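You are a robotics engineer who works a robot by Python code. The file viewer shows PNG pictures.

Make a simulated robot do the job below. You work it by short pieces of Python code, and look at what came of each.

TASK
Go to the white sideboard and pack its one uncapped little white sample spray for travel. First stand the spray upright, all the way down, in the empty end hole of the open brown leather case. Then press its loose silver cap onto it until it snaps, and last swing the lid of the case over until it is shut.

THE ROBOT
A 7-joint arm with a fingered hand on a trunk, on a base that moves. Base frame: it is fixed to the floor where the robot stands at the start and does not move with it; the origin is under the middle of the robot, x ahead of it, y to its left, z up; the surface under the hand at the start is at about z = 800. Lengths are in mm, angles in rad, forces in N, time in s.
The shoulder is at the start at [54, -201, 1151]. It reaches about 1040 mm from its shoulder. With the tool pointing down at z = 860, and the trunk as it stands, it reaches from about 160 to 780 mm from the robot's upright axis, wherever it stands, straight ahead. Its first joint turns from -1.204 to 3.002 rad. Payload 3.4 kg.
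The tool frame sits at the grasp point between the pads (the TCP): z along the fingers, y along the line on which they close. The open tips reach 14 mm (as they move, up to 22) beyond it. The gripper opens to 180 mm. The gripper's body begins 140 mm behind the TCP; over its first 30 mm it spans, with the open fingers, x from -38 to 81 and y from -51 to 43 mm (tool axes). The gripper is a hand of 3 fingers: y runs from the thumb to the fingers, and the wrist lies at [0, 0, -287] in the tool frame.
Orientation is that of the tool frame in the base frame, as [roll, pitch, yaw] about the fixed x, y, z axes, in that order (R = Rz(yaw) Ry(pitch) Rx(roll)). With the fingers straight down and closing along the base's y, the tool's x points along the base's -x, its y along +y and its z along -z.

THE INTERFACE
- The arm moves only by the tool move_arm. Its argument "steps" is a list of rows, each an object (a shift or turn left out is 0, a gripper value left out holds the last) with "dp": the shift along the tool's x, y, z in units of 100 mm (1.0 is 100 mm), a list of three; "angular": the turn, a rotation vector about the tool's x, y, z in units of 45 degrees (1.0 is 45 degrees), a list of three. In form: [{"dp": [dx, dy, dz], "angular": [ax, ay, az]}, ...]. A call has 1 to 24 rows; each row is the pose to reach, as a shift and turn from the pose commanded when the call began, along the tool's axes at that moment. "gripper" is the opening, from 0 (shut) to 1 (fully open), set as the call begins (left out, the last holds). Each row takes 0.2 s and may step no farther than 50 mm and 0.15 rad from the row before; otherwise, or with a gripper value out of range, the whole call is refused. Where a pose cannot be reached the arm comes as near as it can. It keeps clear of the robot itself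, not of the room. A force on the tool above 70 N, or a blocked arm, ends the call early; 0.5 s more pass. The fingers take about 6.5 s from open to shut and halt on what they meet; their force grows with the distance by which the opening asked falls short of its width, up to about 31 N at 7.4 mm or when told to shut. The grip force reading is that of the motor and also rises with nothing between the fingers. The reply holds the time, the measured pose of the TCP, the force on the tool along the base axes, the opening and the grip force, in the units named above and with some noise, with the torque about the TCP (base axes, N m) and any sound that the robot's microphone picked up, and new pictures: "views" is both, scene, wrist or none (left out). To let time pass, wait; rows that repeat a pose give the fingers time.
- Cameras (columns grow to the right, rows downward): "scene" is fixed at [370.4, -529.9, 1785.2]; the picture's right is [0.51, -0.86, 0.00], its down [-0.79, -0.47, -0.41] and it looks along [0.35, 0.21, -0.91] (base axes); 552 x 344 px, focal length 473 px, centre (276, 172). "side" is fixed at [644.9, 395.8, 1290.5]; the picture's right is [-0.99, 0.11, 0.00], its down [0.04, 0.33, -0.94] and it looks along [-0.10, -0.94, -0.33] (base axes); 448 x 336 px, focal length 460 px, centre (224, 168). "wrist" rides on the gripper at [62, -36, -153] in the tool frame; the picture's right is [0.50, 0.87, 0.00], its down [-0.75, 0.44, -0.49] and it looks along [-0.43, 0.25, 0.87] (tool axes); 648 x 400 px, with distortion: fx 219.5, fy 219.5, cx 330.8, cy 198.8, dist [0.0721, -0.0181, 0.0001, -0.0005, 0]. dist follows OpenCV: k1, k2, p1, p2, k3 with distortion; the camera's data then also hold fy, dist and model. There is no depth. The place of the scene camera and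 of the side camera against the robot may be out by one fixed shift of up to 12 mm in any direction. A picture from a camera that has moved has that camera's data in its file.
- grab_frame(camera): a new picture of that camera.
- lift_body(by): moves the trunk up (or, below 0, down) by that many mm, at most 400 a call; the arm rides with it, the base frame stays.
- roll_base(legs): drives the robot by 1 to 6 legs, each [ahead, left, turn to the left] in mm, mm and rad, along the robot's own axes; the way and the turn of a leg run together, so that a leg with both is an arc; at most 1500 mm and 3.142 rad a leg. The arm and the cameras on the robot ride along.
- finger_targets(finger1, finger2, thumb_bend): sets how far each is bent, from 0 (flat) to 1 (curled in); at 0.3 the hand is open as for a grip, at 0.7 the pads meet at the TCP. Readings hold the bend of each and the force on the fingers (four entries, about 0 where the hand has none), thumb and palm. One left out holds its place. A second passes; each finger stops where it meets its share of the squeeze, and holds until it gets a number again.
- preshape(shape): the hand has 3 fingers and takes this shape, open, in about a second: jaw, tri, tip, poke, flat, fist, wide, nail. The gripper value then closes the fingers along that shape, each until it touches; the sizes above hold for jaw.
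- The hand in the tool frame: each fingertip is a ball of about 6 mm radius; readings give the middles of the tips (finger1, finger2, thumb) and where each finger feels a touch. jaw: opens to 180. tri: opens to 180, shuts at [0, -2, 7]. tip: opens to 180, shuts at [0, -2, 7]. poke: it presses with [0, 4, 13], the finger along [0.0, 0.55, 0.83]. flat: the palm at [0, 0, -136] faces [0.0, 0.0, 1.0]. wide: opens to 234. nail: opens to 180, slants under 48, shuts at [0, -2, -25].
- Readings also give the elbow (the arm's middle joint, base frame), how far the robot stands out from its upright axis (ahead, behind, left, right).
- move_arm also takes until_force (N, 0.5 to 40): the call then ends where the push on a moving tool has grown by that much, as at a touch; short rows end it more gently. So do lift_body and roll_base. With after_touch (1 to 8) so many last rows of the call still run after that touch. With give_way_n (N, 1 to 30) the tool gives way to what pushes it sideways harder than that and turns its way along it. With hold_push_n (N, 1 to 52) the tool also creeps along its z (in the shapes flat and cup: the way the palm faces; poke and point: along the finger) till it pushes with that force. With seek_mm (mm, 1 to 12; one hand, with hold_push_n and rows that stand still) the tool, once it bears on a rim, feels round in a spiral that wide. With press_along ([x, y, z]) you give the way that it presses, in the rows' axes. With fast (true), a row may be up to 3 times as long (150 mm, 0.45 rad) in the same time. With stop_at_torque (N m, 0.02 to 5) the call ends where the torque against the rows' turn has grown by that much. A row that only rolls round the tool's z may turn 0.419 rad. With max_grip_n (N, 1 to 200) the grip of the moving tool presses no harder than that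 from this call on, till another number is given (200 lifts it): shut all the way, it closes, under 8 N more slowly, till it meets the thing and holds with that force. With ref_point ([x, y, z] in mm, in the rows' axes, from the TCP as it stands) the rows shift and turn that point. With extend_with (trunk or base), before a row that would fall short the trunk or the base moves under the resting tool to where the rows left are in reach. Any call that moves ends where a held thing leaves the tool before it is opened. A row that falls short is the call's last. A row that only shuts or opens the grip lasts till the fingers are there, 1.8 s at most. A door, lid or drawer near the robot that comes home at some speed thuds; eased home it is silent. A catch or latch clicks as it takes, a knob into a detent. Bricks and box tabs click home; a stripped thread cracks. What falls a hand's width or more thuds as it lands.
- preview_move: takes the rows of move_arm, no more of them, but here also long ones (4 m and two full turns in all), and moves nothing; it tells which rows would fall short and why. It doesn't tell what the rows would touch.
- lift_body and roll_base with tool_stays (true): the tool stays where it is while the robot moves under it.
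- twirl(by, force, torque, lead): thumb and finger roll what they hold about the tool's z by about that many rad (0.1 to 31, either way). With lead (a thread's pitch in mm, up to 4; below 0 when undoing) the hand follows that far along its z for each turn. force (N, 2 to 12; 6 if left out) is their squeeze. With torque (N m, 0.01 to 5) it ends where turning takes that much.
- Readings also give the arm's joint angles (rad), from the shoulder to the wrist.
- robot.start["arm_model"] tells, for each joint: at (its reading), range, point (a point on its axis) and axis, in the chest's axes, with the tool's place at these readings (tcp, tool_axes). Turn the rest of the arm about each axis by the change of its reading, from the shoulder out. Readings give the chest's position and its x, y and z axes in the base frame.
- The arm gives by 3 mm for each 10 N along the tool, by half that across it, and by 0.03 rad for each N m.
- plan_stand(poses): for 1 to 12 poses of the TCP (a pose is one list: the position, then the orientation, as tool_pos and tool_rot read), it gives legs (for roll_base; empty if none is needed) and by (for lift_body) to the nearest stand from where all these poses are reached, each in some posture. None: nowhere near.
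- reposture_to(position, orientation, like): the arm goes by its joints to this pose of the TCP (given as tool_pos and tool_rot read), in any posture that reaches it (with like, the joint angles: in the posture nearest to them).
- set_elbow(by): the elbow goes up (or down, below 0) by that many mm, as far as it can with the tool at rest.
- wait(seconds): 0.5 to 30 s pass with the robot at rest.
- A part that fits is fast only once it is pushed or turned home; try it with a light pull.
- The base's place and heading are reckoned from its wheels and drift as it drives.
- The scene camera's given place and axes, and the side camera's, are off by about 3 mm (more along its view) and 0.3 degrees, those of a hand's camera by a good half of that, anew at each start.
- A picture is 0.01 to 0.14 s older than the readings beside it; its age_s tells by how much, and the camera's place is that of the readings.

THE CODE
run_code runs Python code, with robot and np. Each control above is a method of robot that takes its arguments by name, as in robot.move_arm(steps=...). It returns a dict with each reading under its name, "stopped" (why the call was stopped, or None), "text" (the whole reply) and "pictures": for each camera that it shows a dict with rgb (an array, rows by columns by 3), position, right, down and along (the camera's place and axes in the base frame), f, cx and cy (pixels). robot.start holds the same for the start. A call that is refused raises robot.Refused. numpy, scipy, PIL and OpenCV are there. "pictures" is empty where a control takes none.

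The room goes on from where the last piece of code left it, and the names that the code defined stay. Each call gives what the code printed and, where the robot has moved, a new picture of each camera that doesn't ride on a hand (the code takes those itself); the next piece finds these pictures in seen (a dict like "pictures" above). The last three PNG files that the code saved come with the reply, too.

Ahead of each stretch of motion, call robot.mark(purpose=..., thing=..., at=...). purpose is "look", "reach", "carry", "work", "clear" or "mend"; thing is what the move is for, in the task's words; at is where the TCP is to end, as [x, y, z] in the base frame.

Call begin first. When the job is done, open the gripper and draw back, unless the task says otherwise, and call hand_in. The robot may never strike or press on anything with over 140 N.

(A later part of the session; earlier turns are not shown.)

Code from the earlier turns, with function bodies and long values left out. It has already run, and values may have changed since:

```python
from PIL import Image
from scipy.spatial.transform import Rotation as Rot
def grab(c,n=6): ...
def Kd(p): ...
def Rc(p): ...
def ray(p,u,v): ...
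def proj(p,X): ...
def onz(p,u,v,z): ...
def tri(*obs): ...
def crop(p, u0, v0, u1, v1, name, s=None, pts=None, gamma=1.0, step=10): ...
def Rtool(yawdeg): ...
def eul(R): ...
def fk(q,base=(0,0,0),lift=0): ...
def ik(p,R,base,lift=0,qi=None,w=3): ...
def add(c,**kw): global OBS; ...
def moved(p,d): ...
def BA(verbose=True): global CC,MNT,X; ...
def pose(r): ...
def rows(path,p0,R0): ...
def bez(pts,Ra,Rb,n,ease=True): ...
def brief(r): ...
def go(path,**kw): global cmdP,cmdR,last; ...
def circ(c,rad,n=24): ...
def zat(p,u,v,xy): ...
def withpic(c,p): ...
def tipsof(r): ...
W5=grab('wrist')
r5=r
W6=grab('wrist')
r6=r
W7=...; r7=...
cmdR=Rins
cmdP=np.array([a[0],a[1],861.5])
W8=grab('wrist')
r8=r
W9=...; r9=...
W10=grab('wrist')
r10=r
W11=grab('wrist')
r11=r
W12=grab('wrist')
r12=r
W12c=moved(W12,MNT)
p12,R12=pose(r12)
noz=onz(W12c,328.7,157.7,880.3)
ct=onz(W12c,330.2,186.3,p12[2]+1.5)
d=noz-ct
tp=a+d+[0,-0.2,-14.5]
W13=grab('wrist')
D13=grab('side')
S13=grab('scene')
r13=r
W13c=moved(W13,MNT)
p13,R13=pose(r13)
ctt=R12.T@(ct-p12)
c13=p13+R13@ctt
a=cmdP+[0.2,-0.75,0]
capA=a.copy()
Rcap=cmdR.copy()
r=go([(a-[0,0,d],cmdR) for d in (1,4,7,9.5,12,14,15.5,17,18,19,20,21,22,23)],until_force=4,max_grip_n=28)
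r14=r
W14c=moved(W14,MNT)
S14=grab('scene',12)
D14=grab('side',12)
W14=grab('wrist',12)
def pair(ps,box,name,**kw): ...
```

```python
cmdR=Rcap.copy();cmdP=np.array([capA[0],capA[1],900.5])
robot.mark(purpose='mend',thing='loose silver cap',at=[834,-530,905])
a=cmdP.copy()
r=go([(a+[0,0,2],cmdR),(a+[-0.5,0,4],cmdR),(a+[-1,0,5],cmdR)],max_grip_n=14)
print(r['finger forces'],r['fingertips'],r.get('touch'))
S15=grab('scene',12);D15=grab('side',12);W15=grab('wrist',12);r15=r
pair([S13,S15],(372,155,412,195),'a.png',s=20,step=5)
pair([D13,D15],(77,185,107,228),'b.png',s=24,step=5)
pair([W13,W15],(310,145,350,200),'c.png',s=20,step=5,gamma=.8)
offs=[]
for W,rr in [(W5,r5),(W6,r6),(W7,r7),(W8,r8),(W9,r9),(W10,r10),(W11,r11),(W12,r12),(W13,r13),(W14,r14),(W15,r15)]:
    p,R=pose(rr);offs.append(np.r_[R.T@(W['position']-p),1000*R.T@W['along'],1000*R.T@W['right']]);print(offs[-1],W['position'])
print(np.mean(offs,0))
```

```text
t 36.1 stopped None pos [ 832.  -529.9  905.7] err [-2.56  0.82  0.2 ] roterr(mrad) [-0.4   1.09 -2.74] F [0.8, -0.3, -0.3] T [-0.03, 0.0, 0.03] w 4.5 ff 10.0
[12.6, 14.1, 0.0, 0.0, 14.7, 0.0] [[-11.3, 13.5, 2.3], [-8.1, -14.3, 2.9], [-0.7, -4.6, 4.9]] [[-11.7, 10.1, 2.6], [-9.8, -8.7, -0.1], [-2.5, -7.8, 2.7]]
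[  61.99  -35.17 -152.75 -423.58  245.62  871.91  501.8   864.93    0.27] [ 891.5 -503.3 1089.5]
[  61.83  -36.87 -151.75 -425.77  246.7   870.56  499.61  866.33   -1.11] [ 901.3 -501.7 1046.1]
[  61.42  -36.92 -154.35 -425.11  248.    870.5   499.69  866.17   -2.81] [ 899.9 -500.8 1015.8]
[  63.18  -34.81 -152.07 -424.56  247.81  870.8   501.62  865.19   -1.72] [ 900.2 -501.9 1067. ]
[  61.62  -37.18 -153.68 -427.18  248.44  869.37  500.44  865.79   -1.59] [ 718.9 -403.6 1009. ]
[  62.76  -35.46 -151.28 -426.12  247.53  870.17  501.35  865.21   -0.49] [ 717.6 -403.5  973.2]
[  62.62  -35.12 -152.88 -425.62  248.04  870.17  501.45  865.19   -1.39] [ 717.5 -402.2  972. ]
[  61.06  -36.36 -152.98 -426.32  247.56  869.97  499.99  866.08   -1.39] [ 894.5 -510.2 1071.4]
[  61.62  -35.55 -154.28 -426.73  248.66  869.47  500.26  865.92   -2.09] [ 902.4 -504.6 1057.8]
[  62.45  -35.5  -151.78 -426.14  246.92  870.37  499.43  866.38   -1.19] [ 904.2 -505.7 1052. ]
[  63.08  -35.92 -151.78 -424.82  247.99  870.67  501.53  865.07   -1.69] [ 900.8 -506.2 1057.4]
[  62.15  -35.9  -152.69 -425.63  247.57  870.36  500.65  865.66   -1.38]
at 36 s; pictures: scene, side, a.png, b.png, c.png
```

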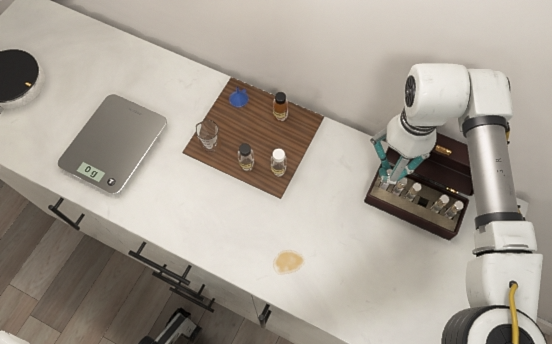

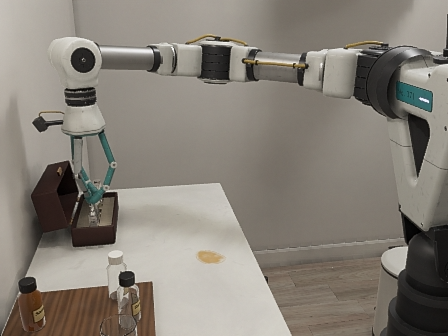

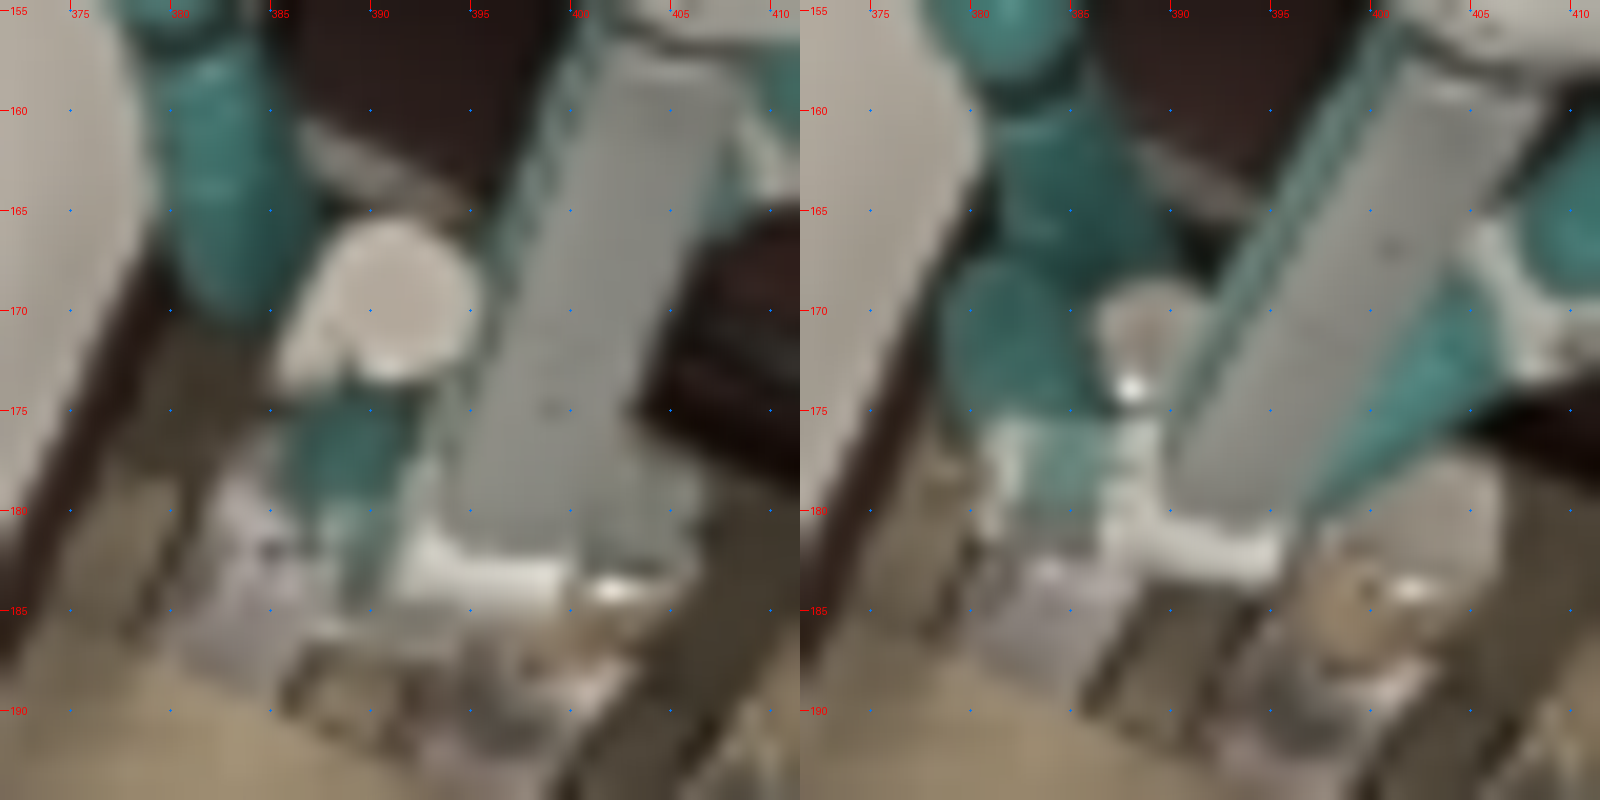

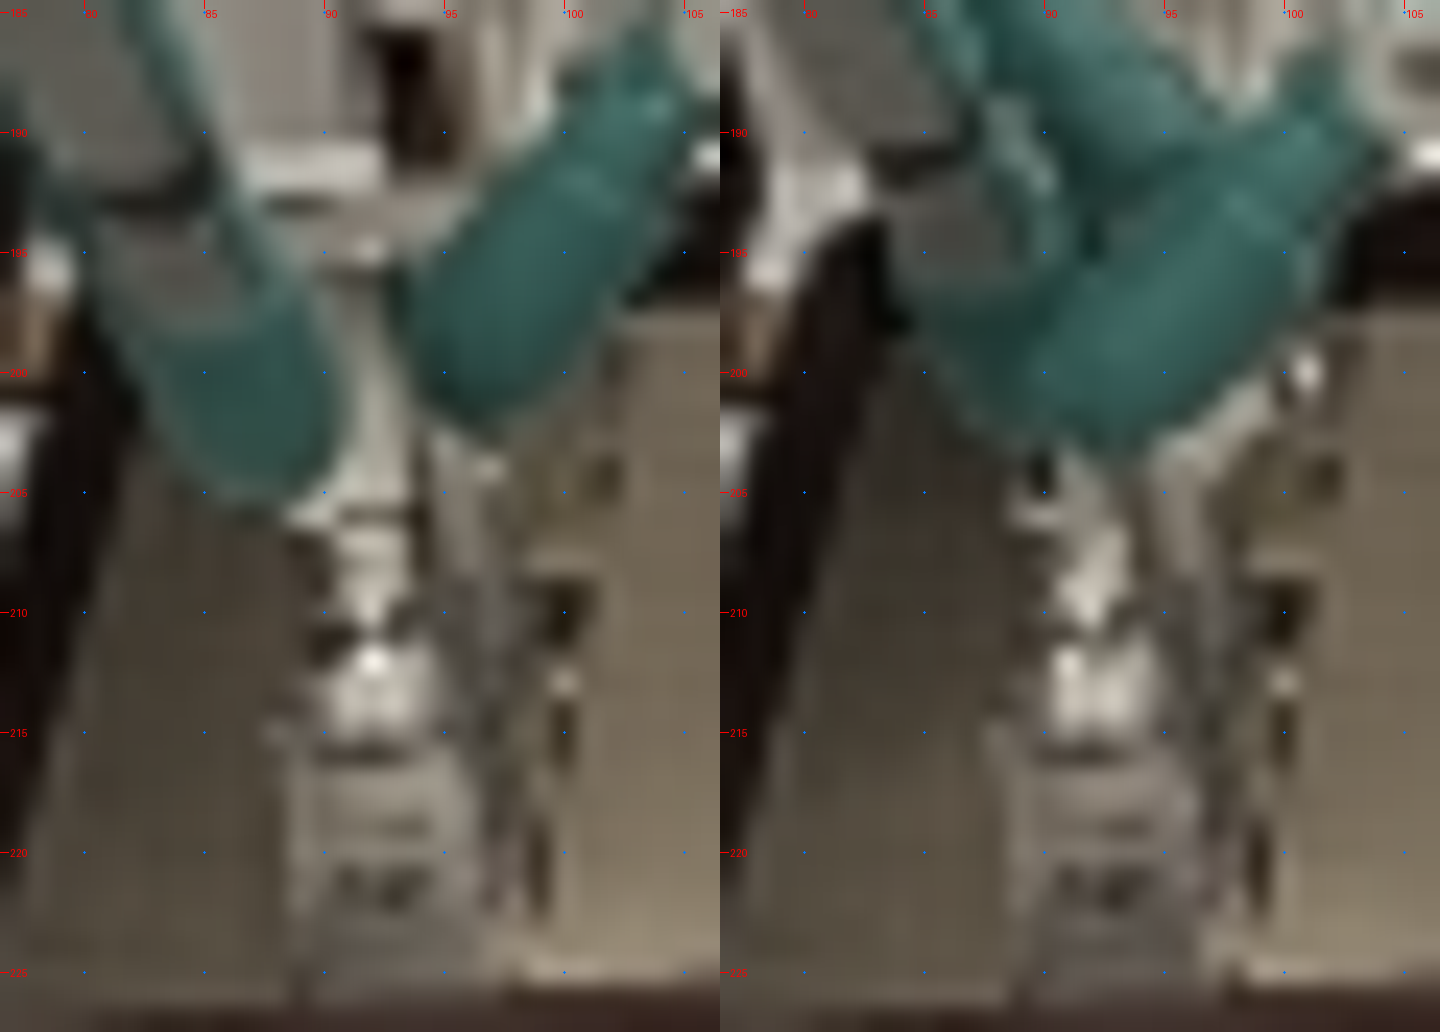

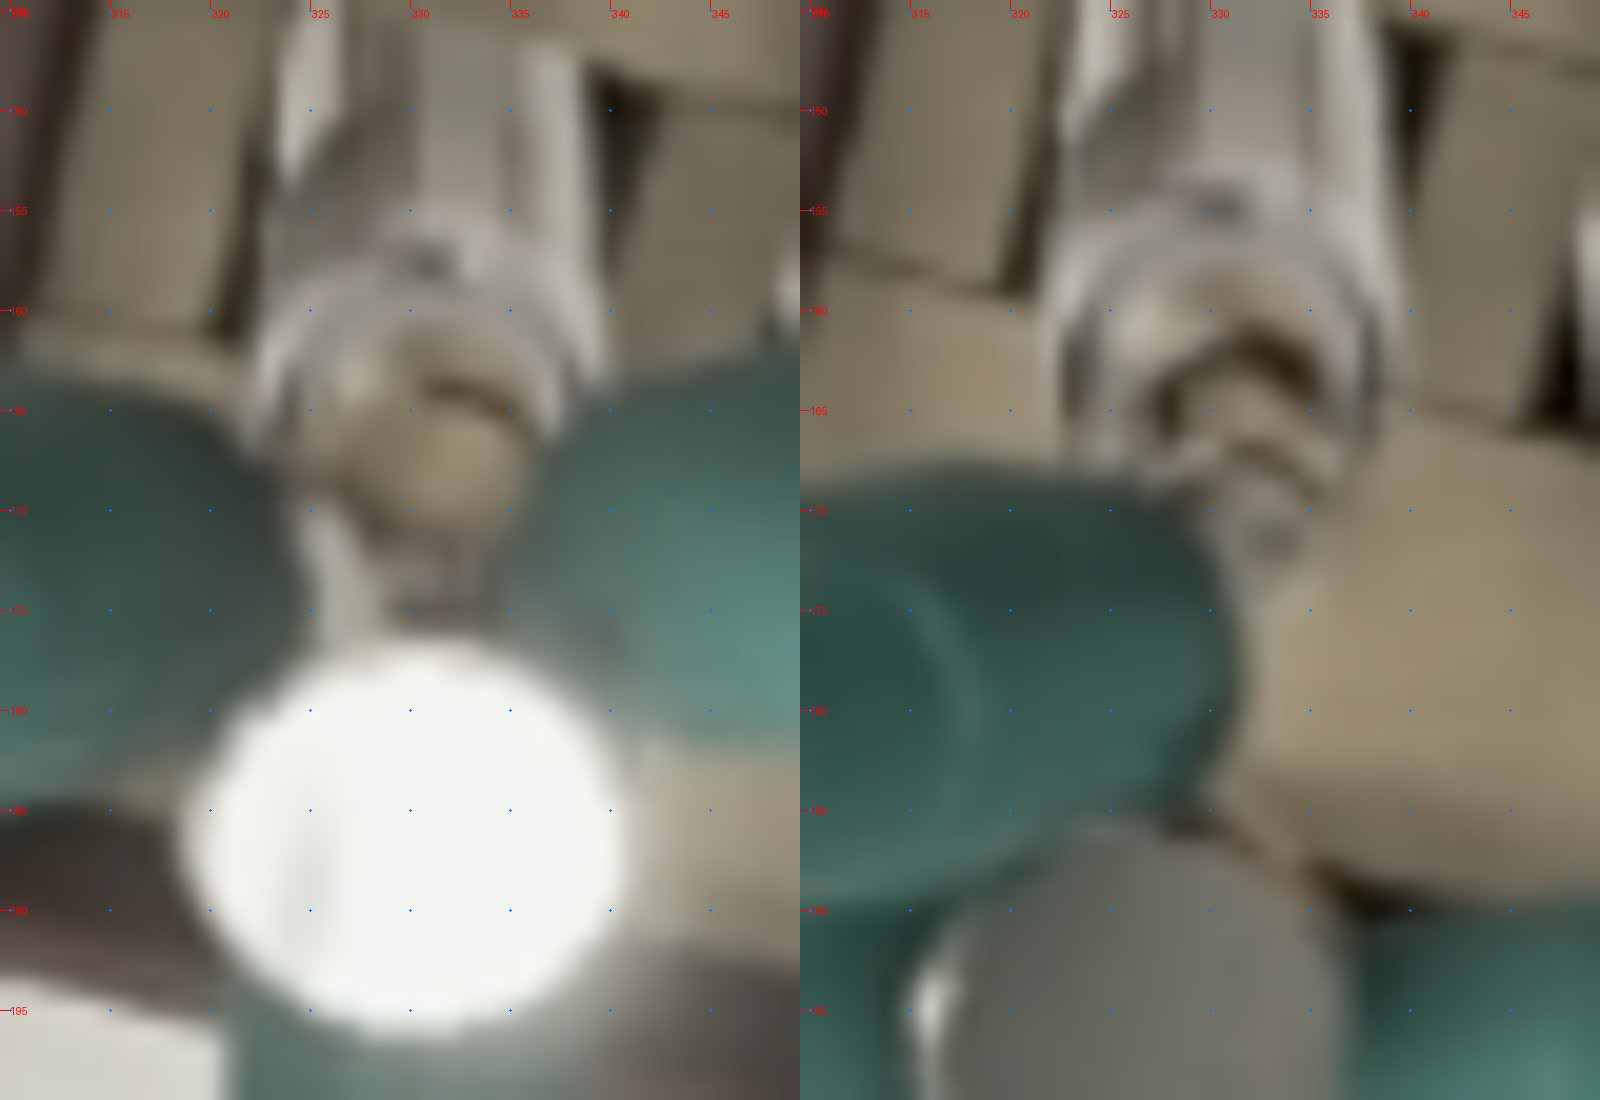

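```python
W15b=grab('wrist',6)
crop(W15b,280,150,385,255,'a.png',step=5,gamma=.7)
crop(D15,65,160,125,230,'b.png',step=5)
crop(S15,365,145,425,205,'c.png',step=5)
print(r15['text']);print(np.abs(W15b['rgb'].astype(float)-W15['rgb'])[170:230,300:360].mean())
```

```text
time: 36.1
tool_pos: [832.0, -529.9, 905.7]
tool_rot: [3.141, 0.001, -0.186]
force: [0.8, -0.3, -0.3]
ft_torque: [-0.03, 0.0, 0.03]
width: 4.5
finger_force: 10.0
shape: jaw
bend: [0.73, 0.72, 0.69]
finger forces: [12.6, 14.1, 0.0, 0.0, 14.7, 0.0]
fingertips: [[-11.3, 13.5, 2.3], [-8.1, -14.3, 2.9], [-0.7, -4.6, 4.9]]
touch: [[-11.7, 10.1, 2.6], [-9.8, -8.7, -0.1], [-2.5, -7.8, 2.7]]
joint angles: [1.716, 0.674, -1.501, 1.199, -1.587, 1.663, -0.853]
elbow: [543.1, -732.5, 1165.7]
joints allow a turn about the tool's z of: [3.84, -2.094]
trunk travel left (down, up): [-260.0, 283.0]
robot x, y, heading: [160.1, -316.6, 0.007]
stands out: [761.0, 280.0, 265.0, 494.0]
chest position: [202.5, -324.5, 1152.5]
chest axes: [[0.9931, 0.0074, -0.1167], [-0.0069, 1.0, 0.0043], [0.1168, -0.0034, 0.9932]]
0.567037037037037
at 36 s; pictures: a.png, b.png, c.png
```

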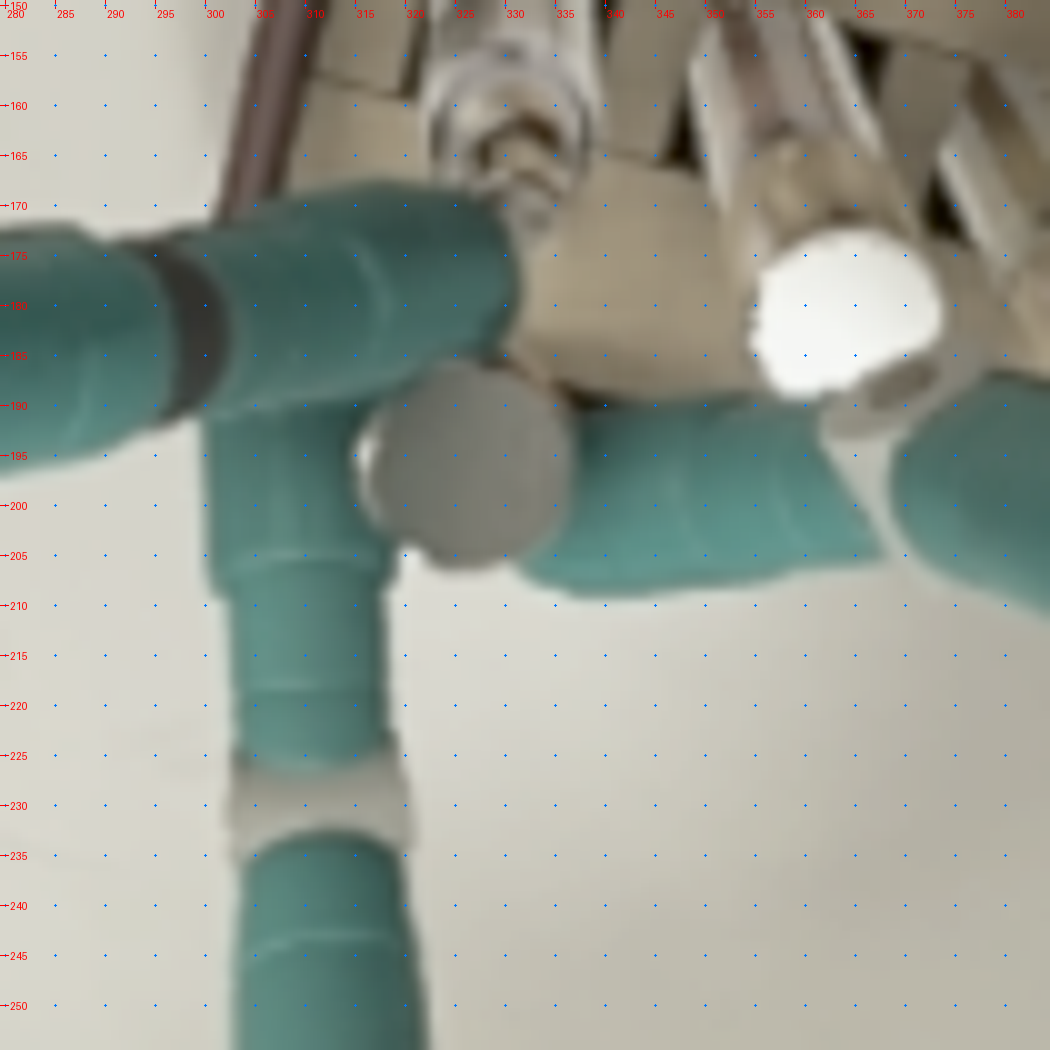

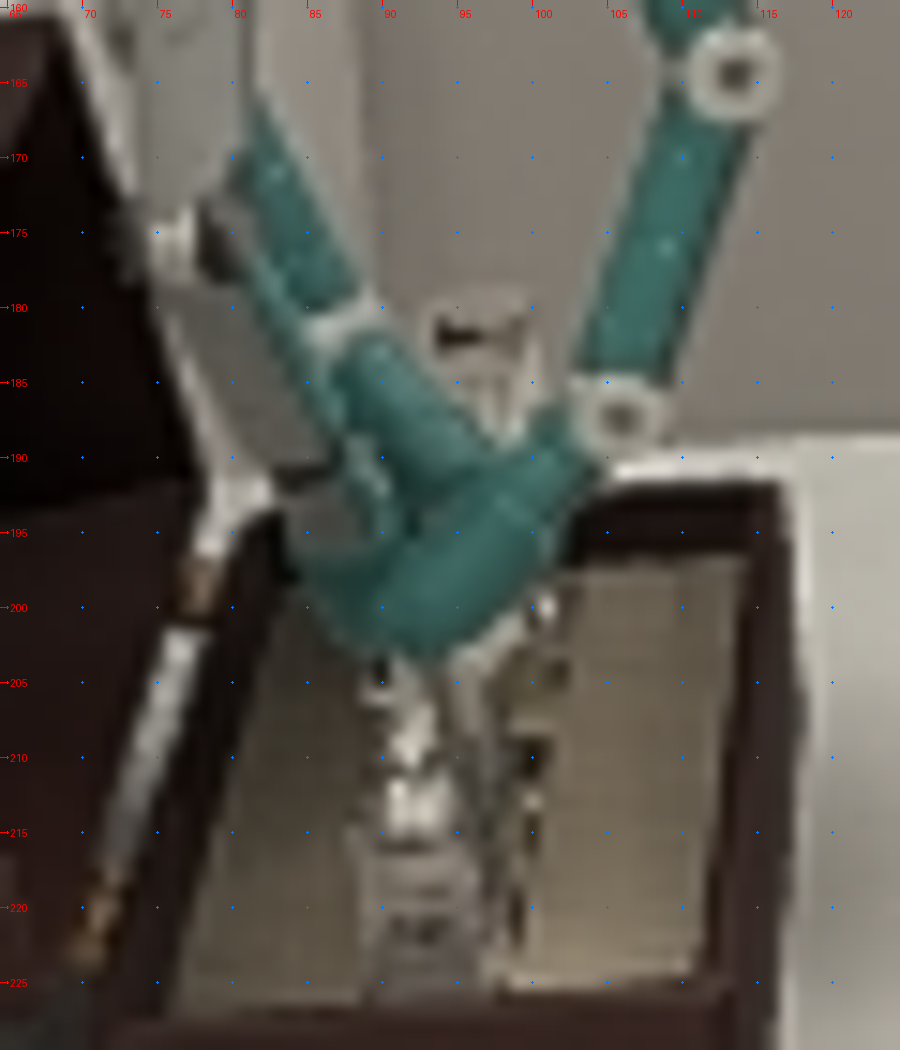

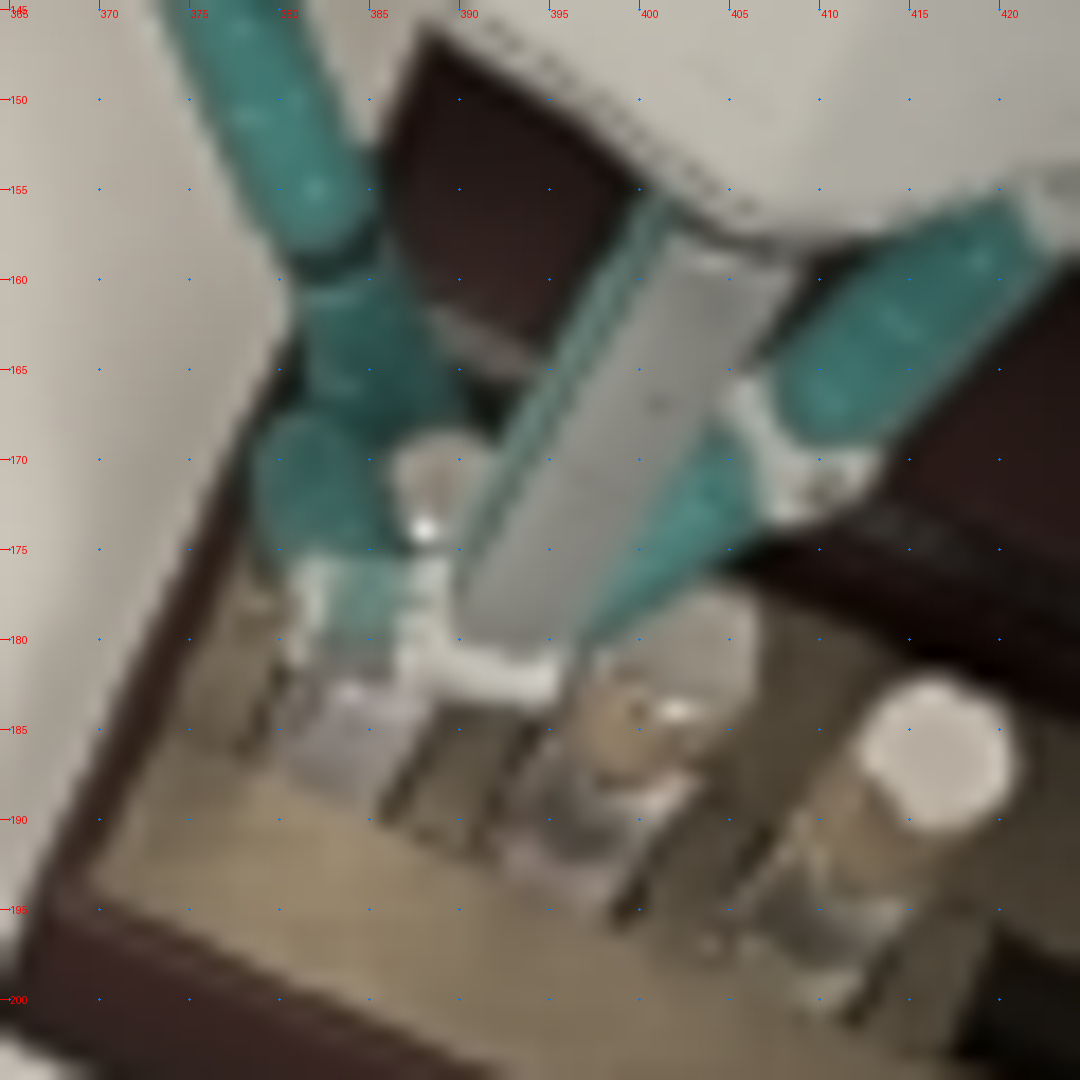

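```python
om=np.mean(offs,0)
def toolcam(pic,p=np.zeros(3),R=np.eye(3)):
    q=dict(pic);al=om[3:6]/1000;ri=om[6:9]/1000
    q['position']=p+R@om[:3];q['along']=R@al;q['right']=R@ri;q['down']=R@np.cross(al,ri)
    return moved(q,MNT)
T=toolcam(W15)
print('axis px',proj(T,[[0,0,z] for z in(-18.6,-4,-1.5,7,21,57.5)]))
print('cap top before',onz(T,330.2,186.3,-1.5),onz(T,328.8,185.6,-1.5))
bias=np.array([-1.2,0.6,0.0])
Wt=toolcam(W15,cmdP+bias,pose(r15)[1])
t=tri((Wt,326.2,195.8),(CC['S'],390.3,172.2));print(t,pose(r15)[1].T@(t[0]-cmdP-bias))
ct=onz(T,326.2,195.8,-4);axd=ray(T,326.6,195.0)[1];cb=ct+22.5*axd
print(ct,axd,cb)
w=cmdR@axd;v=np.cross(w,[0,0,-1]);dR=Rot.from_rotvec(v/np.linalg.norm(v)*np.arccos(-w[2])).as_matrix()
Rset=dR@cmdR
tp=np.array([715,-505,799+8])-Rset@cb-bias;print(tp)
robot.mark(purpose='mend',thing='loose silver cap',at=(tp-[0,0,8]).tolist())
a=cmdP.copy()
path=bez([a,a+[-15,0,25],[tp[0],tp[1],915],tp],cmdR,Rset,14)
pv=robot.preview_move(steps=rows(path,cmdP,cmdR))['text'];print(pv)
if 'every row' in pv:
    r=go(path)
    print(r['finger forces'],r['fingertips'],r.get('touch'))
    S16=grab('scene',8);D16=grab('side',8);W16=grab('wrist',8);r16=r
    p,R=pose(r);cpts=np.vstack([circ(p+R@ct,8.3),circ(p+R@cb,8.3)])
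    crop(W16,280,150,385,255,'a.png',step=5,gamma=.7)
    crop(withpic('D',D16),125,215,185,260,'b.png',step=5,pts=cpts[::2])
    crop(withpic('S',S16),320,195,380,250,'c.png',step=5,pts=cpts[::2])
```

```text
axis px [[329.1  194.68]
 [329.13 185.52]
 [329.13 184.09]
 [329.14 179.48]
 [329.16 172.67]
 [329.19 158.41]]
cap top before [-1.23  1.66 -1.5 ] [-1.25  0.42 -1.5 ]
(array([ 826.04, -531.06,  912.91]), array([0.74, 0.74])) [-7.02  2.29 -7.4 ]
[-8.89  2.46 -4.  ] [-0.42  0.23  0.88] [-18.38   7.57  15.75]
[ 726.17 -504.55  830.3 ]
every row is in reach
fingertips at the last pose, as now bent (base frame): [[715.0, -514.0, 821.0], [721.0, -488.0, 827.0], [728.0, -499.0, 827.0]]
t 39.5 stopped None pos [ 724.6 -503.8  829.1] err [-1.57  0.75 -1.2 ] roterr(mrad) [ 4.31  5.57 -0.07] F [-0.3, 0.2, -1.0] T [0.0, -0.01, -0.02] w 3.0 ff 10.0
[12.4, 14.0, 0.1, 0.1, 15.7, 0.0] [[-11.3, 13.5, 2.3], [-7.7, -14.1, 3.8], [-0.7, -4.6, 4.9]] [[-11.4, 9.9, 2.5], [-10.6, -8.3, -0.4], [-3.1, -6.5, 2.8]]
at 39 s; pictures: scene, side, a.png, b.png, c.png
```

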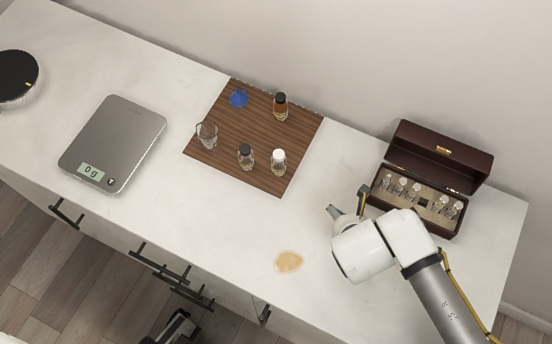

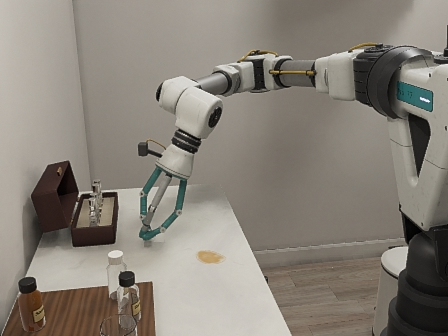

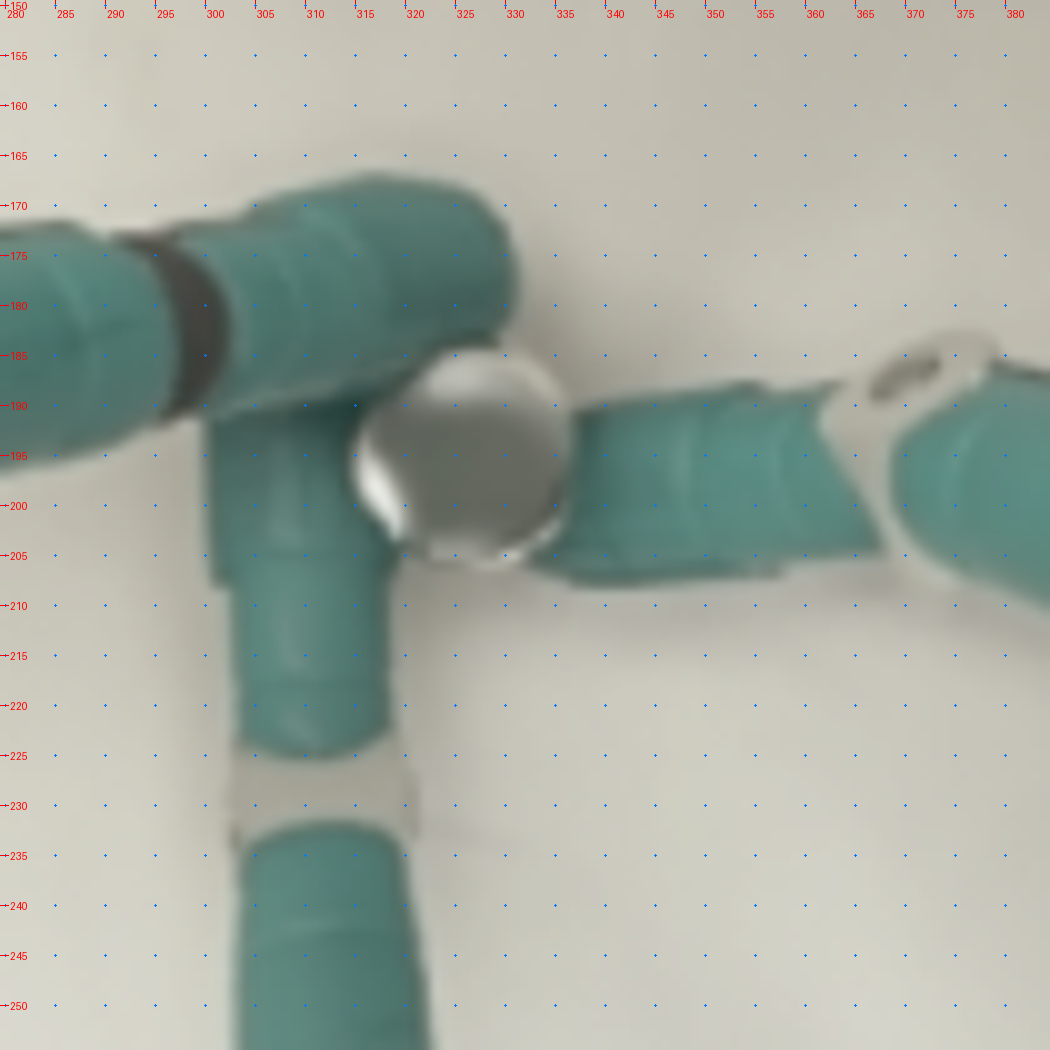

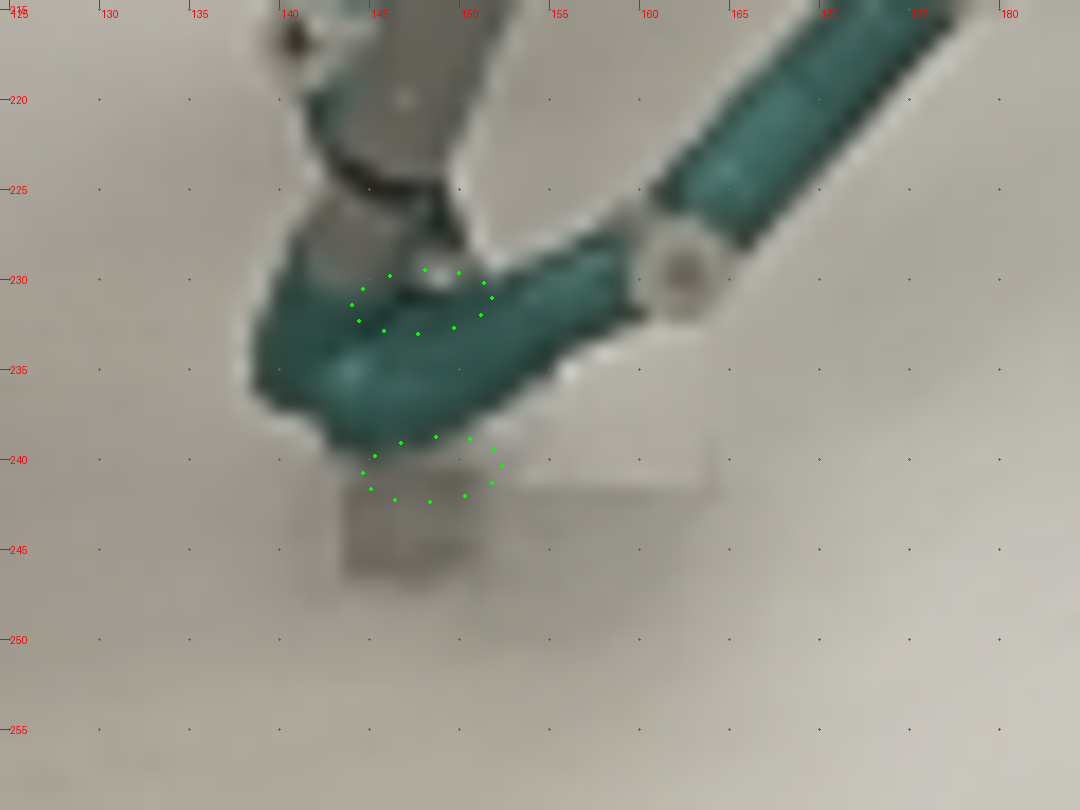

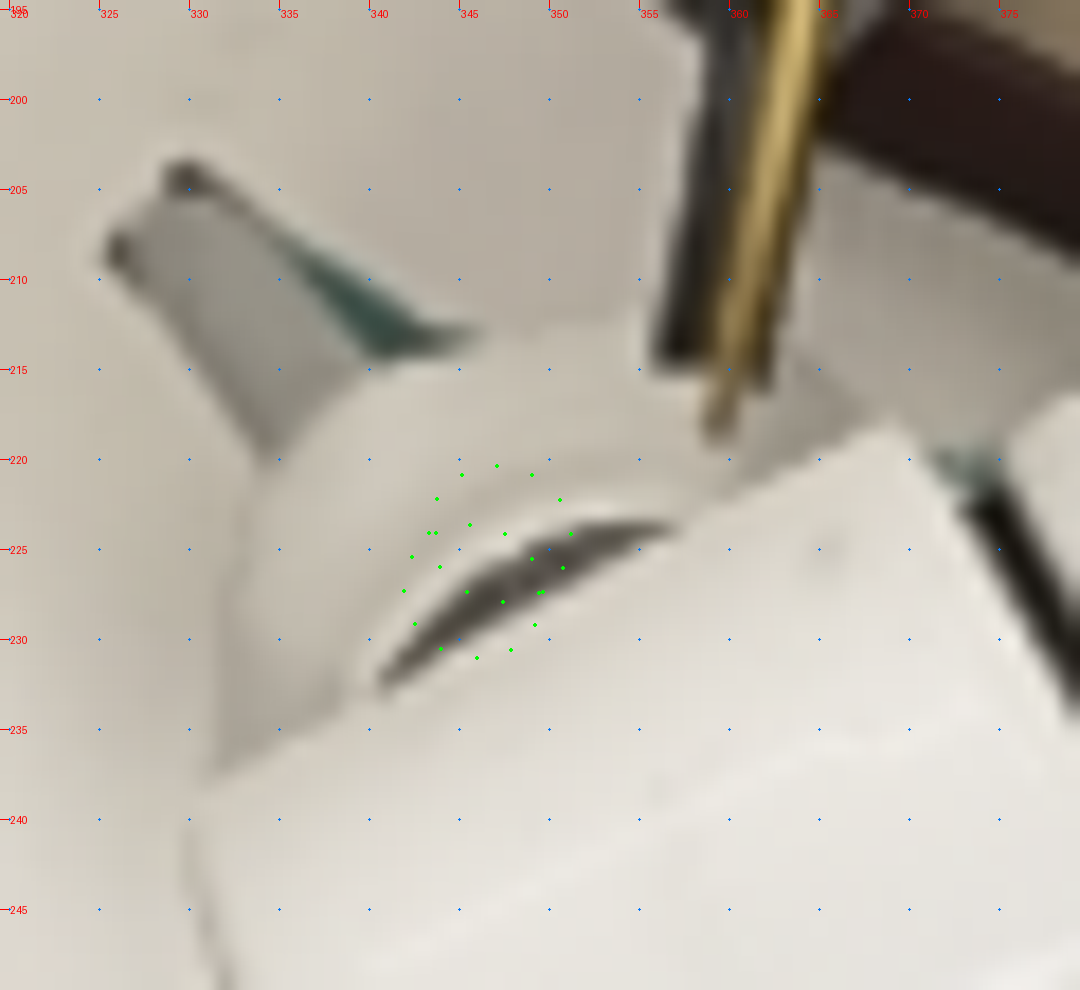

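```python
a=cmdP.copy()
r=go([(a-[0,0,d],Rset) for d in (1.5,3,4.5,6,7,8,9,10,11,12,13)],until_force=2)
cmdR=Rset;cmdP=np.array([a[0],a[1],cmdP[2]])
print(r['finger forces'],r['fingertips'],r.get('touch'))
D17=grab('side',8);W17=grab('wrist',8);r17=r
p,R=pose(r);cpts=np.vstack([circ(p+R@ct,8.3),circ(p+R@cb,8.3)]);print(p+R@cb)
crop(W17,280,150,385,255,'a.png',step=5,gamma=.7)
crop(withpic('D',D17),125,215,185,260,'b.png',step=5,pts=cpts[::2])
```

```text
t 42.2 stopped stopped in row 11: the force on the tool changed by as much as was asked; the commanded pose now lies on the row's line, as far along as the tool got pos [ 724.9 -505.5  818.8] err [0. 0. 0.] roterr(mrad) [0. 0. 0.] F [0.4, -0.9, 2.0] T [0.06, 0.0, -0.01] w 1.3 ff 11.2
[13.9, 14.9, 0.0, 0.1, 16.8, 0.1] [[-11.7, 13.2, 2.5], [-7.9, -13.2, 2.6], [-0.5, -3.3, 6.3]] [[-11.5, 11.0, 3.4], [-9.8, -7.9, 1.1], [-3.1, -7.2, 3.0]]
[ 714.93 -506.6   795.51]
at 42 s; pictures: scene, side, a.png, b.png
```

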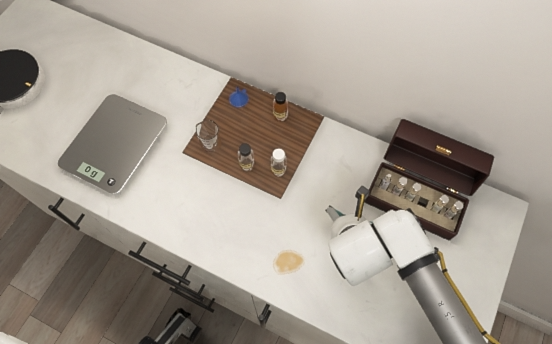

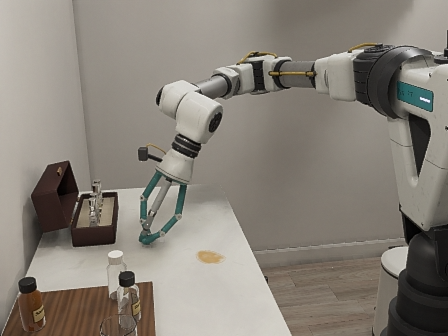

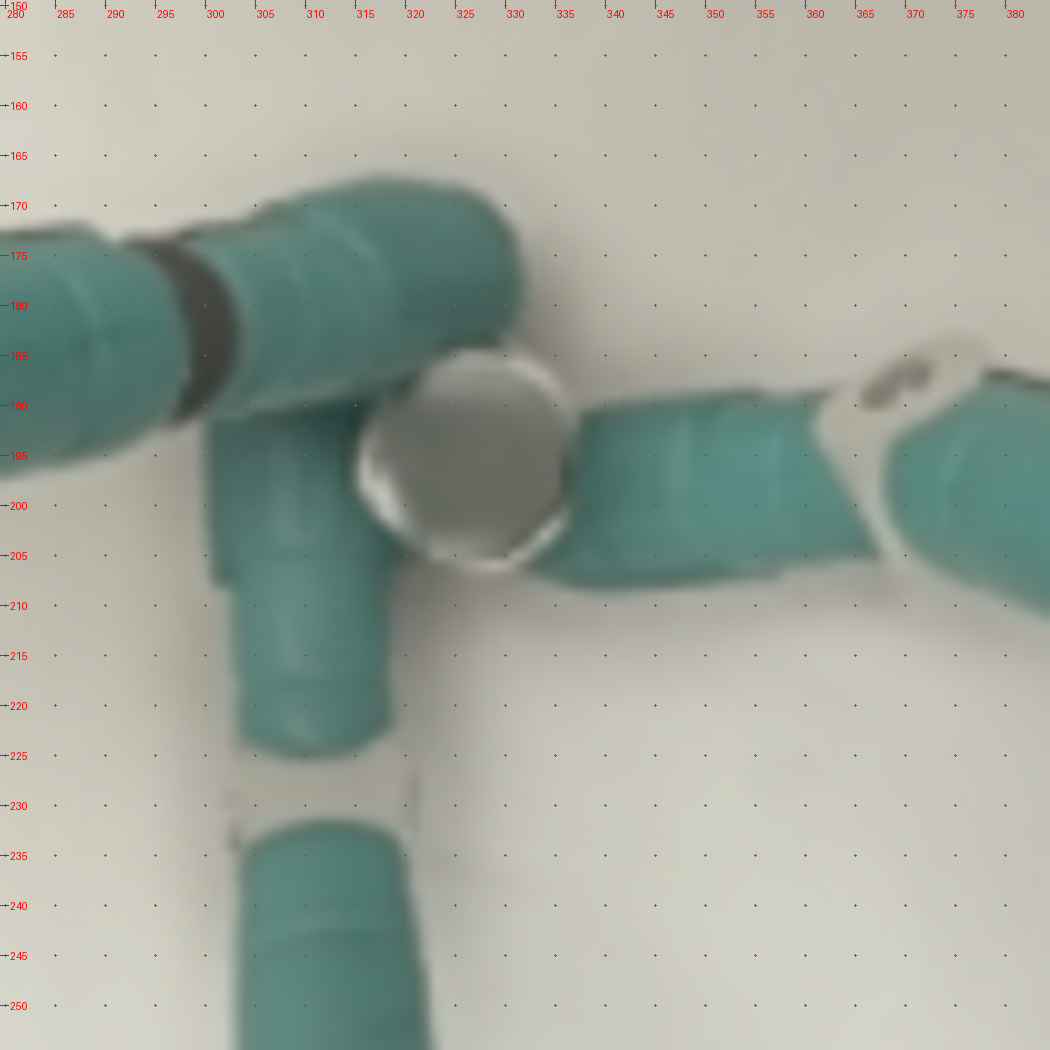

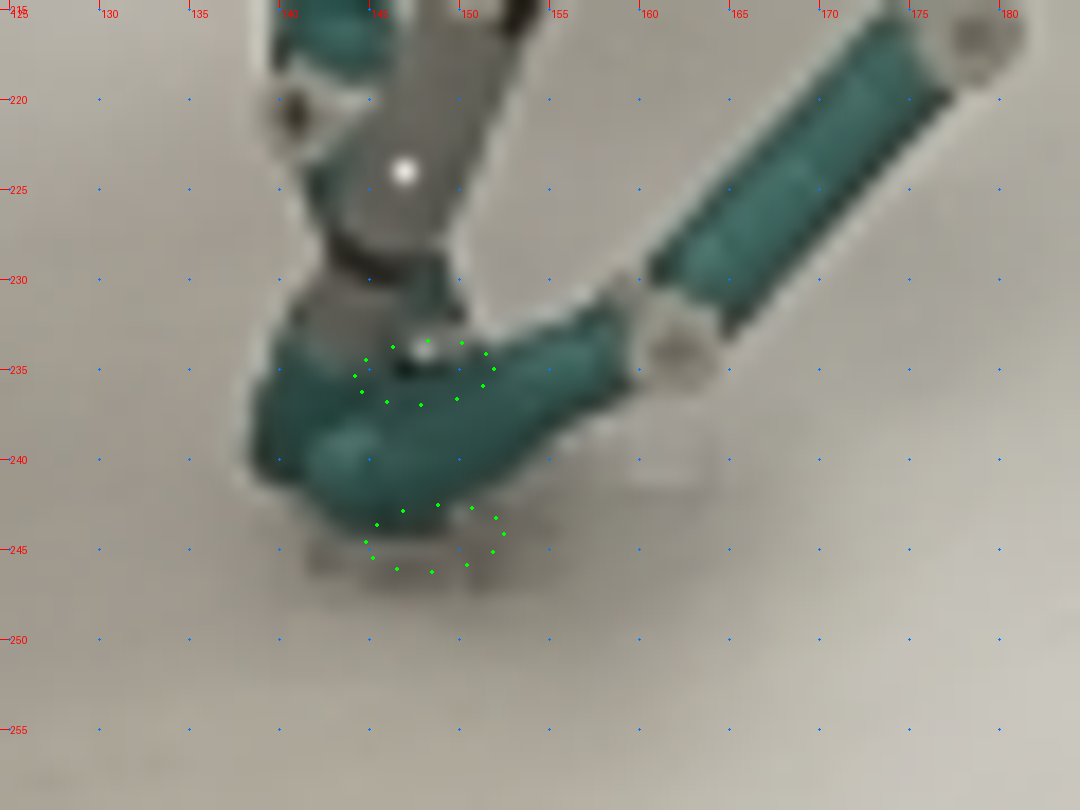

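```python
import time
U=np.array([[.866,.5],[-.866,.5],[0,-1]]);E=np.array([[-.5,.866],[-.5,-.866],[1,0]])
def sim(WP,mu,c0=(-10.5,1.5),l0=(17.3,15.8),n=2500,rec=False):
    # WP: (B,K,3) radial waypoints ; overdamped 2D model
    B=WP.shape[0];K=WP.shape[1]
    c=np.tile(c0,(B,1)).astype(float);l=np.tile([l0[0],l0[1],0],(B,1)).astype(float)
    ft=np.zeros((B,3));kn=9.;kt=6.;k=0.85;d0=13.8;g=0.03
    vmax=np.zeros(B);rprev=WP[:,0].copy();dc=np.zeros((B,2));dl=np.zeros((B,3));dth=np.zeros(B);out=[]
    for s in range(K-1):
        for i in range(n):
            rr=WP[:,s]+(WP[:,s+1]-WP[:,s])*(i+1)/n;dr=rr-rprev;rprev=rr
            tip=rr[...,None]*U+l[...,None]*E
            rel=c[:,None]-tip;t=np.clip((rel*U).sum(-1),0,np.array([5,16,5]))
            v=rel-t[...,None]*U;dist=np.linalg.norm(v,axis=-1);nn=v/dist[...,None];tt=np.stack([-nn[...,1],nn[...,0]],-1)
            Nf=kn*np.maximum(d0-dist,0)
            slip=((dc[:,None]-dr[...,None]*U-dl[...,None]*E)*tt).sum(-1)-dth[:,None]
            ft=np.clip(ft-kt*slip,-mu[:,None]*Nf,mu[:,None]*Nf)
            Fc=Nf[...,None]*nn+ft[...,None]*tt
            dc=g*Fc.sum(1);dth=-g*ft.sum(1);dl=g*(-(Fc*E).sum(-1)-k*l);dl[:,2]=0
            c+=dc;l+=dl
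            if s>0: vmax=np.maximum(vmax,np.linalg.norm(dc,axis=1)/g)
            if rec and i%(n//4)==n//4-1: out.append(np.c_[rr,c,l[:,:2],Nf,vmax])
    return vmax,c,l,out
s0=[-3.3,0,4]
cands={'uniform':[s0,s0,[3,6,10],[9,12,16],[15,18,22],[22,22,22]],
'equalise':[s0,s0,[4,4,4],[10,10,10],[15,15,15],[22,22,22]],
'sym':[s0,s0,[-3.3,15,4],[2,17,8],[14,15,14],[22,22,22]],
'mix':[s0,s0,[1,10,8],[6,17,11],[14,15,14],[22,22,22]],
'thumbfirst':[s0,s0,[-3.3,0,14],[6,10,14],[14,15,14],[22,22,22]],
'f1first':[s0,s0,[-3.3,0,16],[8,0,16],[22,2,16],[26,26,26]],
'f1push':[s0,s0,[-3.3,0,20],[6,-8,20],[26,-8,20],[32,-8,26]],
}
mus=np.array([0.15,0.3,0.6,1.0,1.5])
WP=np.array([v for v in cands.values() for m in mus],float);mu=np.tile(mus,len(cands))
t0=time.time();vm,c,l,out=sim(WP,mu,rec=True);print(time.time()-t0)
for i,kk in enumerate(cands): print(kk,vm[5*i:5*i+5],c[5*i:5*i+5].round(0).tolist())
print(out[3][:5])
```

```text
0.951467752456665
uniform [5.73 0.31 0.31 0.31 0.31] [[-4.0, 18.0], [-1.0, 9.0], [-1.0, 9.0], [-1.0, 9.0], [-1.0, 9.0]]
equalise [6.5  4.24 0.18 0.19 0.2 ] [[-6.0, 20.0], [-3.0, 18.0], [-0.0, 9.0], [-0.0, 9.0], [-0.0, 9.0]]
sym [7.97 6.64 2.1  2.06 2.06] [[-9.0, 21.0], [-2.0, 16.0], [-0.0, 8.0], [-0.0, 8.0], [-0.0, 8.0]]
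mix [6.74 4.57 0.86 0.65 0.61] [[-6.0, 19.0], [-1.0, 15.0], [-0.0, 10.0], [-0.0, 9.0], [-0.0, 9.0]]
thumbfirst [6.51 0.32 0.32 0.35 0.57] [[25.0, -2.0], [-0.0, 9.0], [-0.0, 9.0], [-0.0, 9.0], [-0.0, 9.0]]
f1first [6.49 0.23 0.23 0.37 0.58] [[24.0, -2.0], [6.0, 8.0], [6.0, 8.0], [6.0, 8.0], [6.0, 9.0]]
f1push [6.46 0.22 0.22 0.39 0.59] [[24.0, -2.0], [16.0, 7.0], [16.0, 6.0], [16.0, 6.0], [16.0, 6.0]]
[[ -3.3    0.     4.   -10.98   1.84  17.86  16.17  16.21  13.74  12.3
    0.  ]
 [ -3.3    0.     4.   -10.93   1.79  17.81  16.18  16.05  13.76  12.9
    0.  ]
 [ -3.3    0.     4.   -10.93   1.79  17.81  16.18  16.05  13.76  12.9
    0.  ]
 [ -3.3    0.     4.   -10.93   1.79  17.81  16.18  16.05  13.76  12.9
    0.  ]
 [ -3.3    0.     4.   -10.93   1.79  17.81  16.18  16.05  13.76  12.9
    0.  ]]
at 42 s; pictures: none, as the robot has not moved
```

```python
for o in out[3:17]: print(o[2])
a=cmdP.copy()
r=go([(a+[0,0,2.2],cmdR)])
r=robot.finger_targets(finger1=0.70,finger2=0.688,thumb_bend=0.668);last=r;print(r['text'])
def look2(tag=''):
    global Wl,Dl
    Dl=grab('side',8);Wl=grab('wrist',8)
    crop(Wl,280,140,385,245,'a.png',step=5,gamma=.8)
    crop(Dl,115,205,185,260,'b.png',step=5)
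look2()
```

```text
[ -3.3    0.     4.   -10.93   1.79  17.81  16.18  16.05  13.76  12.9
   0.  ]
[ -1.72   1.5    5.5  -10.53   1.75  16.83  16.03  16.42  13.62   9.12
   0.02]
[ -0.15   3.     7.   -10.03   1.63  15.5   15.91  16.93  13.52   5.1
   0.03]
[ 1.42  4.5   8.5  -9.68  0.9  13.07 16.32 16.53 13.9   2.76  0.06]
[ 3.    6.   10.   -9.19  0.08  9.83 16.74 15.45 14.24  1.47  0.06]
[ 4.5   7.5  11.5  -8.29 -0.5   6.25 16.77 14.41 14.34  0.16  0.07]
[ 6.    9.   13.   -6.62 -0.9   1.89 15.69 14.41 14.5   0.03  0.12]
[ 7.5  10.5  14.5  -3.44 -1.02 -4.57 11.8  13.98 14.29  0.    0.25]
[ 9.   12.   16.    0.24  1.33 -8.63  3.87 10.51 10.49  0.    0.31]
[10.5  13.5  17.5  -0.46  3.46 -5.9   3.43  7.73  7.67  0.    0.31]
[12.   15.   19.   -0.94  5.71 -3.38  2.45  4.67  4.64  0.    0.31]
[13.5  16.5  20.5  -1.14  8.04 -1.19  0.95  1.52  1.51  0.    0.31]
[15.   18.   22.   -1.21  9.16 -0.    0.    0.    0.    0.    0.31]
[16.75 19.   22.   -1.21  9.16 -0.    0.    0.    0.    0.    0.31]
t 43.0 stopped None pos [ 725.5 -504.3  821.5] err [-0.67  0.25  0.5 ] roterr(mrad) [-2.64  0.07 -0.59] F [0.7, 0.1, 1.0] T [0.0, 0.0, 0.01] w 0.0 ff 9.6
time: 44.5
tool_pos: [726.3, -505.5, 823.5]
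tool_rot: [-2.891, -0.438, -0.239]
force: [1.2, 0.7, 5.3]
mean force: [0.1, 0.1, 1.17]
ft_torque: [-0.13, -0.01, 0.01]
width: 18.6
finger_force: 2.8
shape: fingers
bend: [0.7, 0.7, 0.66]
finger forces: [5.4, 0.0, 0.0, 0.0, 0.1, 0.1]
fingertips: [[-7.8, 18.8, 10.2], [-13.8, -13.0, 7.6], [1.1, -13.7, 6.9]]
touch: [[-10.4, 23.4, 15.8], -, -]
joint angles: [1.506, 1.114, -1.503, 2.079, -2.021, 1.148, -0.337]
elbow: [415.5, -849.4, 1120.2]
trunk travel left (down, up): [-259.0, 283.0]
robot x, y, heading: [160.2, -316.6, 0.007]
stands out: [575.0, 280.0, 265.0, 610.0]
chest position: [201.4, -325.7, 1152.7]
chest axes: [[0.9933, 0.0074, -0.1152], [-0.0069, 1.0, 0.0048], [0.1152, -0.004, 0.9933]]
at 44 s; pictures: scene, side, a.png, b.png
```

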